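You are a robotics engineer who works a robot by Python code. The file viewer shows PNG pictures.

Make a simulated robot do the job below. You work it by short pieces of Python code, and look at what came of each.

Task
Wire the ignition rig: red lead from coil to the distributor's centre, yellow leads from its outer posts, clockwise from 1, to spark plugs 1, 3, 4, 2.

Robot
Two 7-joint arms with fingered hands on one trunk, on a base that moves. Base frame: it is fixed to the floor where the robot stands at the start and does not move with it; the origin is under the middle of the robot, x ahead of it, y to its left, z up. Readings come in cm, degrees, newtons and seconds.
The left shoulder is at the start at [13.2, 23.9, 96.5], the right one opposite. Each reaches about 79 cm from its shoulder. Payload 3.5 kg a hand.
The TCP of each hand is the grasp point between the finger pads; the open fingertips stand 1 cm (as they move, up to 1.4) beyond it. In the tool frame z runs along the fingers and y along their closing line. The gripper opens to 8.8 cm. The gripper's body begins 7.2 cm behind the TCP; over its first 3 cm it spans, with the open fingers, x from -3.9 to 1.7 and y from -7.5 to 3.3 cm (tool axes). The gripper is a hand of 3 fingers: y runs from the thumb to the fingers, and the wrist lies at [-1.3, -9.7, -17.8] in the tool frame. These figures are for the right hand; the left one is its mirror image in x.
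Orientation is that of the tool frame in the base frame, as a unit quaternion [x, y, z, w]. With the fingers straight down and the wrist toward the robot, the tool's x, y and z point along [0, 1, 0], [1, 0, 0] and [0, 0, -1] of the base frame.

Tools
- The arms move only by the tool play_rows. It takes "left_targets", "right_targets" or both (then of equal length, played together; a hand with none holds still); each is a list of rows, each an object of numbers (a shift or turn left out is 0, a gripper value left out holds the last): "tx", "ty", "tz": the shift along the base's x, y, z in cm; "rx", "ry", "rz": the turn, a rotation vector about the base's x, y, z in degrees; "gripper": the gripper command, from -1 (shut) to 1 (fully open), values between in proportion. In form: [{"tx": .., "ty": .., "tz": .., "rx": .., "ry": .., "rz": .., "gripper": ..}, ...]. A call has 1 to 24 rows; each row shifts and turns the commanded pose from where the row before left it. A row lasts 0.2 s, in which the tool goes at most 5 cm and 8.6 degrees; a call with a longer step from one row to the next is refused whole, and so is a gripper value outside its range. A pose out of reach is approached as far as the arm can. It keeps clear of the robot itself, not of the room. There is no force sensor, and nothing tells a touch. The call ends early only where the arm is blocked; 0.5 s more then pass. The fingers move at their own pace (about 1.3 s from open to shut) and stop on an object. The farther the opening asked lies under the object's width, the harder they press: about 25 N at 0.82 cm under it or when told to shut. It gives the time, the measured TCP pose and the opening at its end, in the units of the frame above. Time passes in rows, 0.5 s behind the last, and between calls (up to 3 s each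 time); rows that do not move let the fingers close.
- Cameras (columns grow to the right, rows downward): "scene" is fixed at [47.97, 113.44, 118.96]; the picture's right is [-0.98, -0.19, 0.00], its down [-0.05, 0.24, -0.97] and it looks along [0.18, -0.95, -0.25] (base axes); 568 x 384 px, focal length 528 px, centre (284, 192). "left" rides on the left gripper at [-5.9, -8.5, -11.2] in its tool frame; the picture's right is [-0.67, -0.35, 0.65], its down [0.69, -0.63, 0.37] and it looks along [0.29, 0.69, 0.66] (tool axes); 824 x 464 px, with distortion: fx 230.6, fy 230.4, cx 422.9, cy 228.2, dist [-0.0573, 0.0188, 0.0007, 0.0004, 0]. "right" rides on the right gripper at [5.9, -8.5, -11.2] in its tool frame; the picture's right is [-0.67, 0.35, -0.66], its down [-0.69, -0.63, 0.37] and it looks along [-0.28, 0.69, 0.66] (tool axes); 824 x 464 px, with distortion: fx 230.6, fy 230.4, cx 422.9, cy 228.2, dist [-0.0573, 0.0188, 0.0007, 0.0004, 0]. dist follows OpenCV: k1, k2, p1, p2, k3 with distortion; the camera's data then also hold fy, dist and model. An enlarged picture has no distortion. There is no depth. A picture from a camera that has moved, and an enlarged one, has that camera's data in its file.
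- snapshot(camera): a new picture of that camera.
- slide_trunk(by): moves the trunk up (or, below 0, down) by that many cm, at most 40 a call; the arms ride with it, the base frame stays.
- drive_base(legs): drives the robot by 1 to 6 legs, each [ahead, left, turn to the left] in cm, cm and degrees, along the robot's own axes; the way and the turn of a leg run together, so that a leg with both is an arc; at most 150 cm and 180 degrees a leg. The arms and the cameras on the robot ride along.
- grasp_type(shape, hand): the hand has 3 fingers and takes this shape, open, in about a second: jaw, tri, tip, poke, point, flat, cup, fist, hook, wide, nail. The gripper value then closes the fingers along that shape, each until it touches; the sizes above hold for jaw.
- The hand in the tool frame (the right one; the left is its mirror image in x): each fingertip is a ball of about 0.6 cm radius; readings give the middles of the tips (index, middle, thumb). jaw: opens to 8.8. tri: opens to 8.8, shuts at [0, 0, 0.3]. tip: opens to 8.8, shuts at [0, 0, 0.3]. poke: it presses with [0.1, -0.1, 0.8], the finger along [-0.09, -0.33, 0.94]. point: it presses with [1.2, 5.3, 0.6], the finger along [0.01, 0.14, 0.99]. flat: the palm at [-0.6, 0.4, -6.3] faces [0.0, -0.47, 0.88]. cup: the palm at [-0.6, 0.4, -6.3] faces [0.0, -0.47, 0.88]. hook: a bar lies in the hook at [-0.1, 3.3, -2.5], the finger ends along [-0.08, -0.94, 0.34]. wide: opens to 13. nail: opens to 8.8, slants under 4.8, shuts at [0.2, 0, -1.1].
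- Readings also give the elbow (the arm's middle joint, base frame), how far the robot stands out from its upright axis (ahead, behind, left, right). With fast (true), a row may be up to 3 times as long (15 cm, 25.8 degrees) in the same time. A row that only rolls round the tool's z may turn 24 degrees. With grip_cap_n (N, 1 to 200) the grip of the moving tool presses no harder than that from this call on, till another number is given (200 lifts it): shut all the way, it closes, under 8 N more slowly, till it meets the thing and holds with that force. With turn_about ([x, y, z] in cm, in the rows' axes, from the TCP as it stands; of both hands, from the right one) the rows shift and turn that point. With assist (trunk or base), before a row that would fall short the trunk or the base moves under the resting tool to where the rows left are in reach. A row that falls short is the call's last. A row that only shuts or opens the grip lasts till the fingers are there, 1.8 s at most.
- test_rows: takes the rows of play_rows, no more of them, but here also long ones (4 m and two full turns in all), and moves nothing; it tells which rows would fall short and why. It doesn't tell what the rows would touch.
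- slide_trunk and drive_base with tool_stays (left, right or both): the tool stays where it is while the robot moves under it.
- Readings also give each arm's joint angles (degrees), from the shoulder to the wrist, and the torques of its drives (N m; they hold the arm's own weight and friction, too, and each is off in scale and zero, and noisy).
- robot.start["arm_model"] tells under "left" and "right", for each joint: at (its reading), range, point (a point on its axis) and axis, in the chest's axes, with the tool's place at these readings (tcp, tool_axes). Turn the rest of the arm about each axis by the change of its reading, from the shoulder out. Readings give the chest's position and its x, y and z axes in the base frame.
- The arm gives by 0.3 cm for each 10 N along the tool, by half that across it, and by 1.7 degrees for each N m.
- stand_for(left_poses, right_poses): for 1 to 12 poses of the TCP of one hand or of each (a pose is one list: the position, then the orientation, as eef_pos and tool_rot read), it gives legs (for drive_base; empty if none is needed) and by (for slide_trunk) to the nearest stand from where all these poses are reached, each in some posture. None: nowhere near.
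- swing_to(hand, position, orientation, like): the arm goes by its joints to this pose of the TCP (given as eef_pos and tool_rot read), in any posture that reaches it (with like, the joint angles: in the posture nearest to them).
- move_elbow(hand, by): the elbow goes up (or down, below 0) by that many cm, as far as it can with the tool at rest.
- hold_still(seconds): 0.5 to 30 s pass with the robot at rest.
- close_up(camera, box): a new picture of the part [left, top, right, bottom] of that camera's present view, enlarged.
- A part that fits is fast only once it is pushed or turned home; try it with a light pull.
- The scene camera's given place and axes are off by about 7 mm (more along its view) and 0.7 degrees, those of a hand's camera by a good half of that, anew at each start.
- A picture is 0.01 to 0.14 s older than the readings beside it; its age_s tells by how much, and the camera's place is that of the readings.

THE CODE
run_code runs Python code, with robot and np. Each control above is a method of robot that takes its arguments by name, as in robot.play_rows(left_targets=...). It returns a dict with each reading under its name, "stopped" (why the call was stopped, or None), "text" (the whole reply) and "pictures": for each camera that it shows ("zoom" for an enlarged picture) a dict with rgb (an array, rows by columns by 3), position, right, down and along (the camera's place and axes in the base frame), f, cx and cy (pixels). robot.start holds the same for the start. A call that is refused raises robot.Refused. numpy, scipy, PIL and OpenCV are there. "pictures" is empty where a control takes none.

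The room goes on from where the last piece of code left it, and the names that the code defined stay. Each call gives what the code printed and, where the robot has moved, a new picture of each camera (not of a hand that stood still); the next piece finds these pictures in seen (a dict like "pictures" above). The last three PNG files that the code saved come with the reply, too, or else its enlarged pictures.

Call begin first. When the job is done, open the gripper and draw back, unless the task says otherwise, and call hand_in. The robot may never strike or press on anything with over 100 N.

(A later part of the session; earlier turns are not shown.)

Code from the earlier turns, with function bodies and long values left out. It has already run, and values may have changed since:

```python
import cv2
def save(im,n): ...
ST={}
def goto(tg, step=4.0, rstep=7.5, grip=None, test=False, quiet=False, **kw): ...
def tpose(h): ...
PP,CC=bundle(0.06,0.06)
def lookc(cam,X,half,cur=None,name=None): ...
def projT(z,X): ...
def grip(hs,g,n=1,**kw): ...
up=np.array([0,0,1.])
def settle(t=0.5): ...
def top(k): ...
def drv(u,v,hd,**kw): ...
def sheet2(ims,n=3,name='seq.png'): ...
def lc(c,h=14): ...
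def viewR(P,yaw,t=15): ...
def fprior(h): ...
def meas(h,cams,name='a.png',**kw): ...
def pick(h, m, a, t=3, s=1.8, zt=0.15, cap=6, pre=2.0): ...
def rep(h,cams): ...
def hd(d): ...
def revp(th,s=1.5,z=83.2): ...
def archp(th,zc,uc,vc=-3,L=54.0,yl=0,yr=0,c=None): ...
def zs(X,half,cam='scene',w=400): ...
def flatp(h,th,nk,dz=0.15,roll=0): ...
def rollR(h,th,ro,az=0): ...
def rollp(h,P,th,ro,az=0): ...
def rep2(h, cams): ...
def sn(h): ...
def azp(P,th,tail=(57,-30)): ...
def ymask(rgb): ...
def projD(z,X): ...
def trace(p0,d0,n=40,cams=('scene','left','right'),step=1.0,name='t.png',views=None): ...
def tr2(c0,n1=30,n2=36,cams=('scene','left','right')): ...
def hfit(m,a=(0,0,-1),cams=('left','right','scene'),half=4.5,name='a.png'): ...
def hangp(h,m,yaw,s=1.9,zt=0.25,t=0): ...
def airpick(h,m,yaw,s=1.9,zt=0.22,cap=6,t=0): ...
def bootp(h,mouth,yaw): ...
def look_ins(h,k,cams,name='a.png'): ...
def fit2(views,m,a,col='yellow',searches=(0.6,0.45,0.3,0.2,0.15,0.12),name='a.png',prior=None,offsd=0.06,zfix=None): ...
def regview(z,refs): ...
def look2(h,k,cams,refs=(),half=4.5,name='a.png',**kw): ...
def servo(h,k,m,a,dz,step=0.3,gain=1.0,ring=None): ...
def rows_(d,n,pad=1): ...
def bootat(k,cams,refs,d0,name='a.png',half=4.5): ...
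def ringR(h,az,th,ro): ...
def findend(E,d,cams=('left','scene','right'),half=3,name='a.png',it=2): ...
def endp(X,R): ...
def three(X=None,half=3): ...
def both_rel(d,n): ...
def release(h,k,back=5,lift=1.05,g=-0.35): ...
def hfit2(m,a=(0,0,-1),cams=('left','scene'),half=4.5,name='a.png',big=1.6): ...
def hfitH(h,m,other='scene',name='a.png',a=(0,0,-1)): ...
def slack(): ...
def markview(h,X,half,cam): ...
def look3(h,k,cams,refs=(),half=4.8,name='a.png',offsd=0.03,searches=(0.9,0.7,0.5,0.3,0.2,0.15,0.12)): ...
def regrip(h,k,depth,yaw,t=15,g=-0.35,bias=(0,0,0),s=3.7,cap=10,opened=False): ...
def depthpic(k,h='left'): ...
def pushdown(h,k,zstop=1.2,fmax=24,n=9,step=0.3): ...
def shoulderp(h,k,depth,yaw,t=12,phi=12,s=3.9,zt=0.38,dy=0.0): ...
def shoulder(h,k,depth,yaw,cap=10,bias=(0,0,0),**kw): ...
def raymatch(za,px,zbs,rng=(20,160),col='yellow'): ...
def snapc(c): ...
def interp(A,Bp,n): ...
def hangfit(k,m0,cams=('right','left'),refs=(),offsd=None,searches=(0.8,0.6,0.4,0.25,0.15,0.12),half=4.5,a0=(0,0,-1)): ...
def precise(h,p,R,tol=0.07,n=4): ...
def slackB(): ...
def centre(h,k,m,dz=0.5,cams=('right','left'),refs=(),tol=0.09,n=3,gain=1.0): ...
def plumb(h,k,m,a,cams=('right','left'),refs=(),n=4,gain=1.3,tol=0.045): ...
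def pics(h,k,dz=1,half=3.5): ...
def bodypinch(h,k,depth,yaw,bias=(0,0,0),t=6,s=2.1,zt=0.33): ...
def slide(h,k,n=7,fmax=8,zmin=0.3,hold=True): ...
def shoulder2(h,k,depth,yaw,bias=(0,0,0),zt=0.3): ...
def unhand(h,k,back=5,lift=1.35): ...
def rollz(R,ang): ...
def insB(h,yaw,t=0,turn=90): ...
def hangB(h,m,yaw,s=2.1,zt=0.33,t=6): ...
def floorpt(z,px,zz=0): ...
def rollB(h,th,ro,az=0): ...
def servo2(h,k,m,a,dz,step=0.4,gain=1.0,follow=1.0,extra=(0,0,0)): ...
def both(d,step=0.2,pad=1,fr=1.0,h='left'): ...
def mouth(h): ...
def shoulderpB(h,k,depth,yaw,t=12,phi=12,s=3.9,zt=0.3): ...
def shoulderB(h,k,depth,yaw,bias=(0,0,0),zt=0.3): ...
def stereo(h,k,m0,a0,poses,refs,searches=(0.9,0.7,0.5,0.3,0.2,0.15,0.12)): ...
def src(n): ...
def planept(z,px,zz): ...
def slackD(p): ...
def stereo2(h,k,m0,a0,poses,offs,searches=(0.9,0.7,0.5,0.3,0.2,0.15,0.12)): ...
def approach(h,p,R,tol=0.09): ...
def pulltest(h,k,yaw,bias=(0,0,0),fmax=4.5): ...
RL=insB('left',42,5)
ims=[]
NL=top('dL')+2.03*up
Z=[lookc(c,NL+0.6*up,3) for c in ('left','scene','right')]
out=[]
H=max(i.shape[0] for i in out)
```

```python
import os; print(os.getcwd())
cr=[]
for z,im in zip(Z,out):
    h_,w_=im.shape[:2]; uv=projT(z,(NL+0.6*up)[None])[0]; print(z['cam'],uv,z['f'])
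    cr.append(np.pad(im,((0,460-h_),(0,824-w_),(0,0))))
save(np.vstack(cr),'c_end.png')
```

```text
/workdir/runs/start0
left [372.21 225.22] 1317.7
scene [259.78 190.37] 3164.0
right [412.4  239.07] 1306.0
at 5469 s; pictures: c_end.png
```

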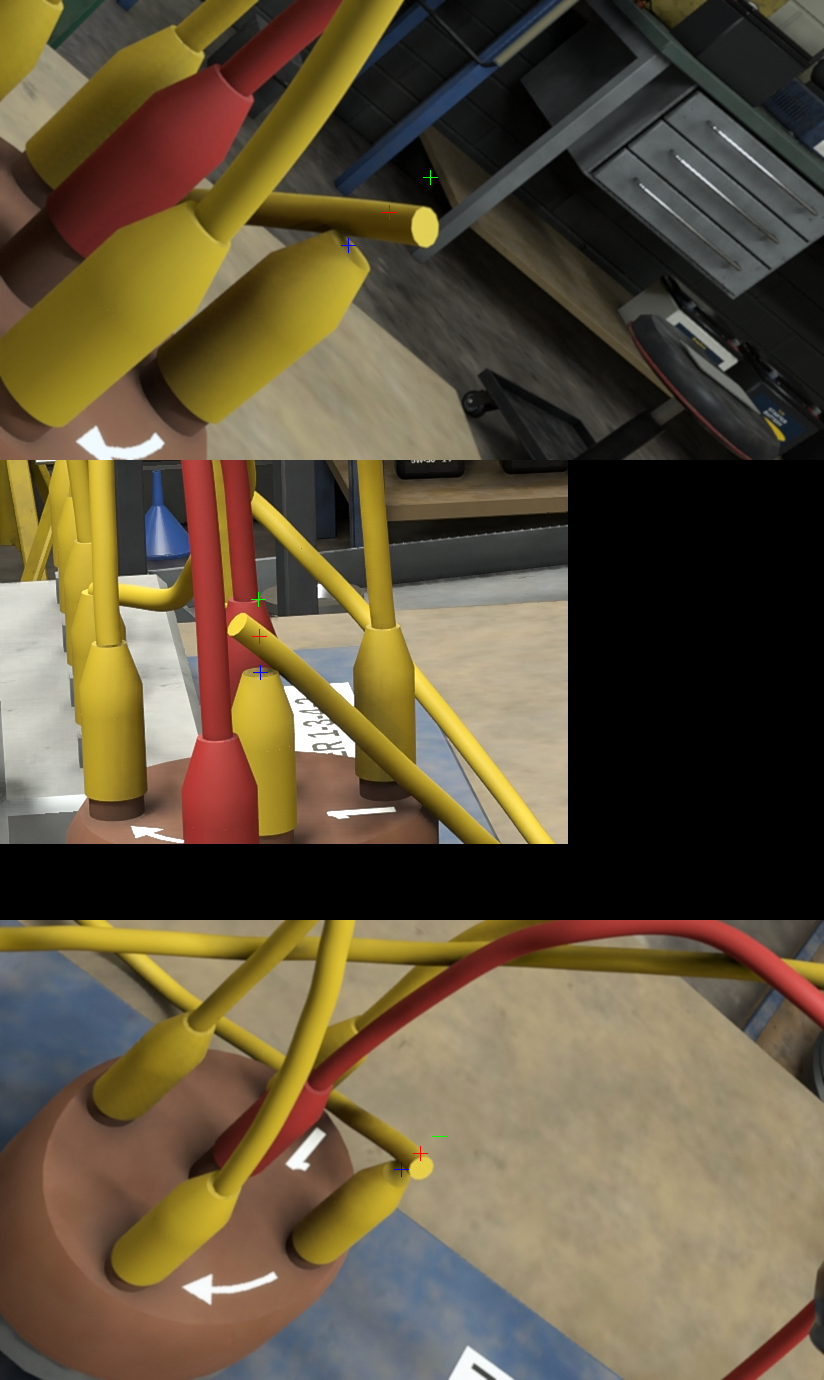

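```python
goto({'left':(np.array([99,-13,98.]),insB('left',42,5))},step=1.5,rstep=4); settle()
ims=[]
zs(np.array([84,16.3,PP['coil'][2] if 'coil' in PP else 93]),4,'left'); zs(np.array([84,16.3,PP['coil'][2] if 'coil' in PP else 93]),4,'scene')
zs(np.array([82,0.8,93.]),7,'left'); zs(np.array([82,0.8,93.]),7,'right')
sheet2(ims,4,'fin1.png'); print({k:np.round(v,1).tolist() for k,v in PP.items()})
drv(164,-3.5,-171)
grip(['left','right'],1.0,3,grip_cap_n=200); robot.hold_still(seconds=10)
print(tpose('left')[0],tpose('right')[0],ST['left_gripper_width'],ST['right_gripper_width'])
```

```text
left at [ 99.05 -13.02  98.24] err [ 0.05 -0.02  0.24] rot err 0.29 q [ 15.  20. -39. 126. -15. -52. 146.] elb [138. -38.  88.] w 2.6
{'d1': [78.3, 0.8, 92.8], 'dL': [82.0, 4.5, 92.8], 'dF': [85.7, 0.8, 92.7], 'dR': [82.0, -2.9, 92.7], 'dC': [82.0, 0.8, 93.8], 'coil': [84.0, 16.3, 94.7], 'p1': [85.5, -13.2, 90.5], 'p2': [85.5, -20.0, 90.5], 'p3': [85.5, -26.8, 90.5], 'p4': [85.4, -33.6, 90.6]}
base [ 164.3   -3.4 -170.2] None
[118.91 -12.75  98.1 ] [121.42   3.69 124.2 ] 8.26 8.11
at 5490 s; pictures: scene, right, left, fin1.png
```

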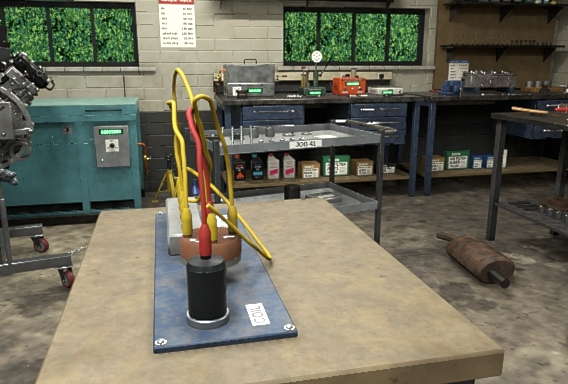

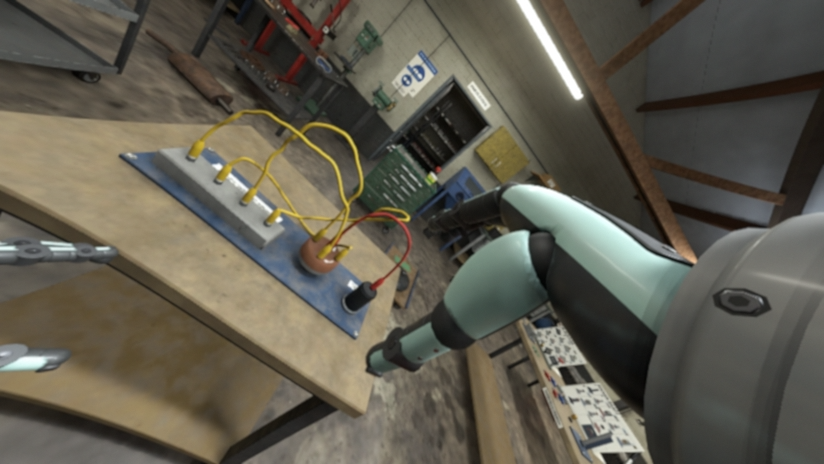

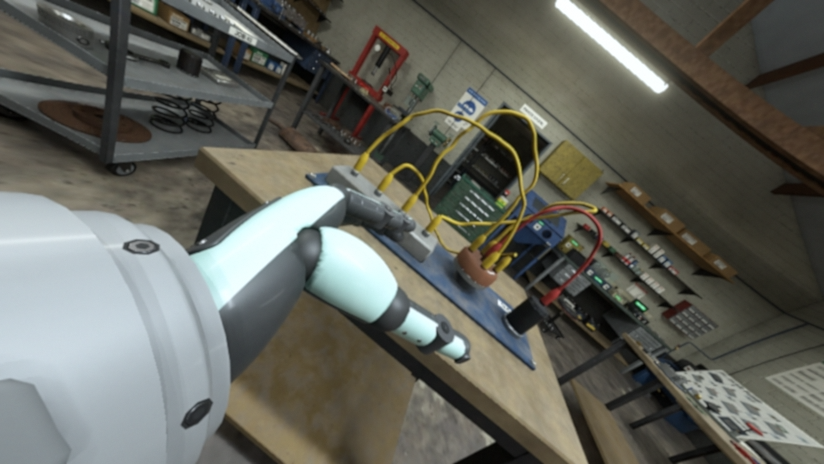

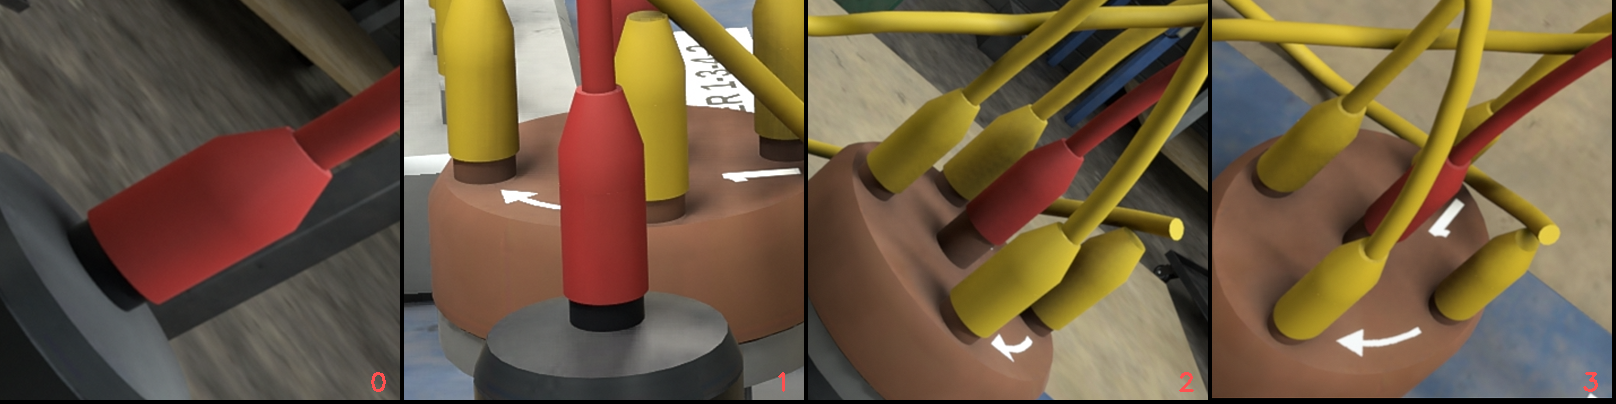

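Request:
hand_in()

```text
Handed in.
```

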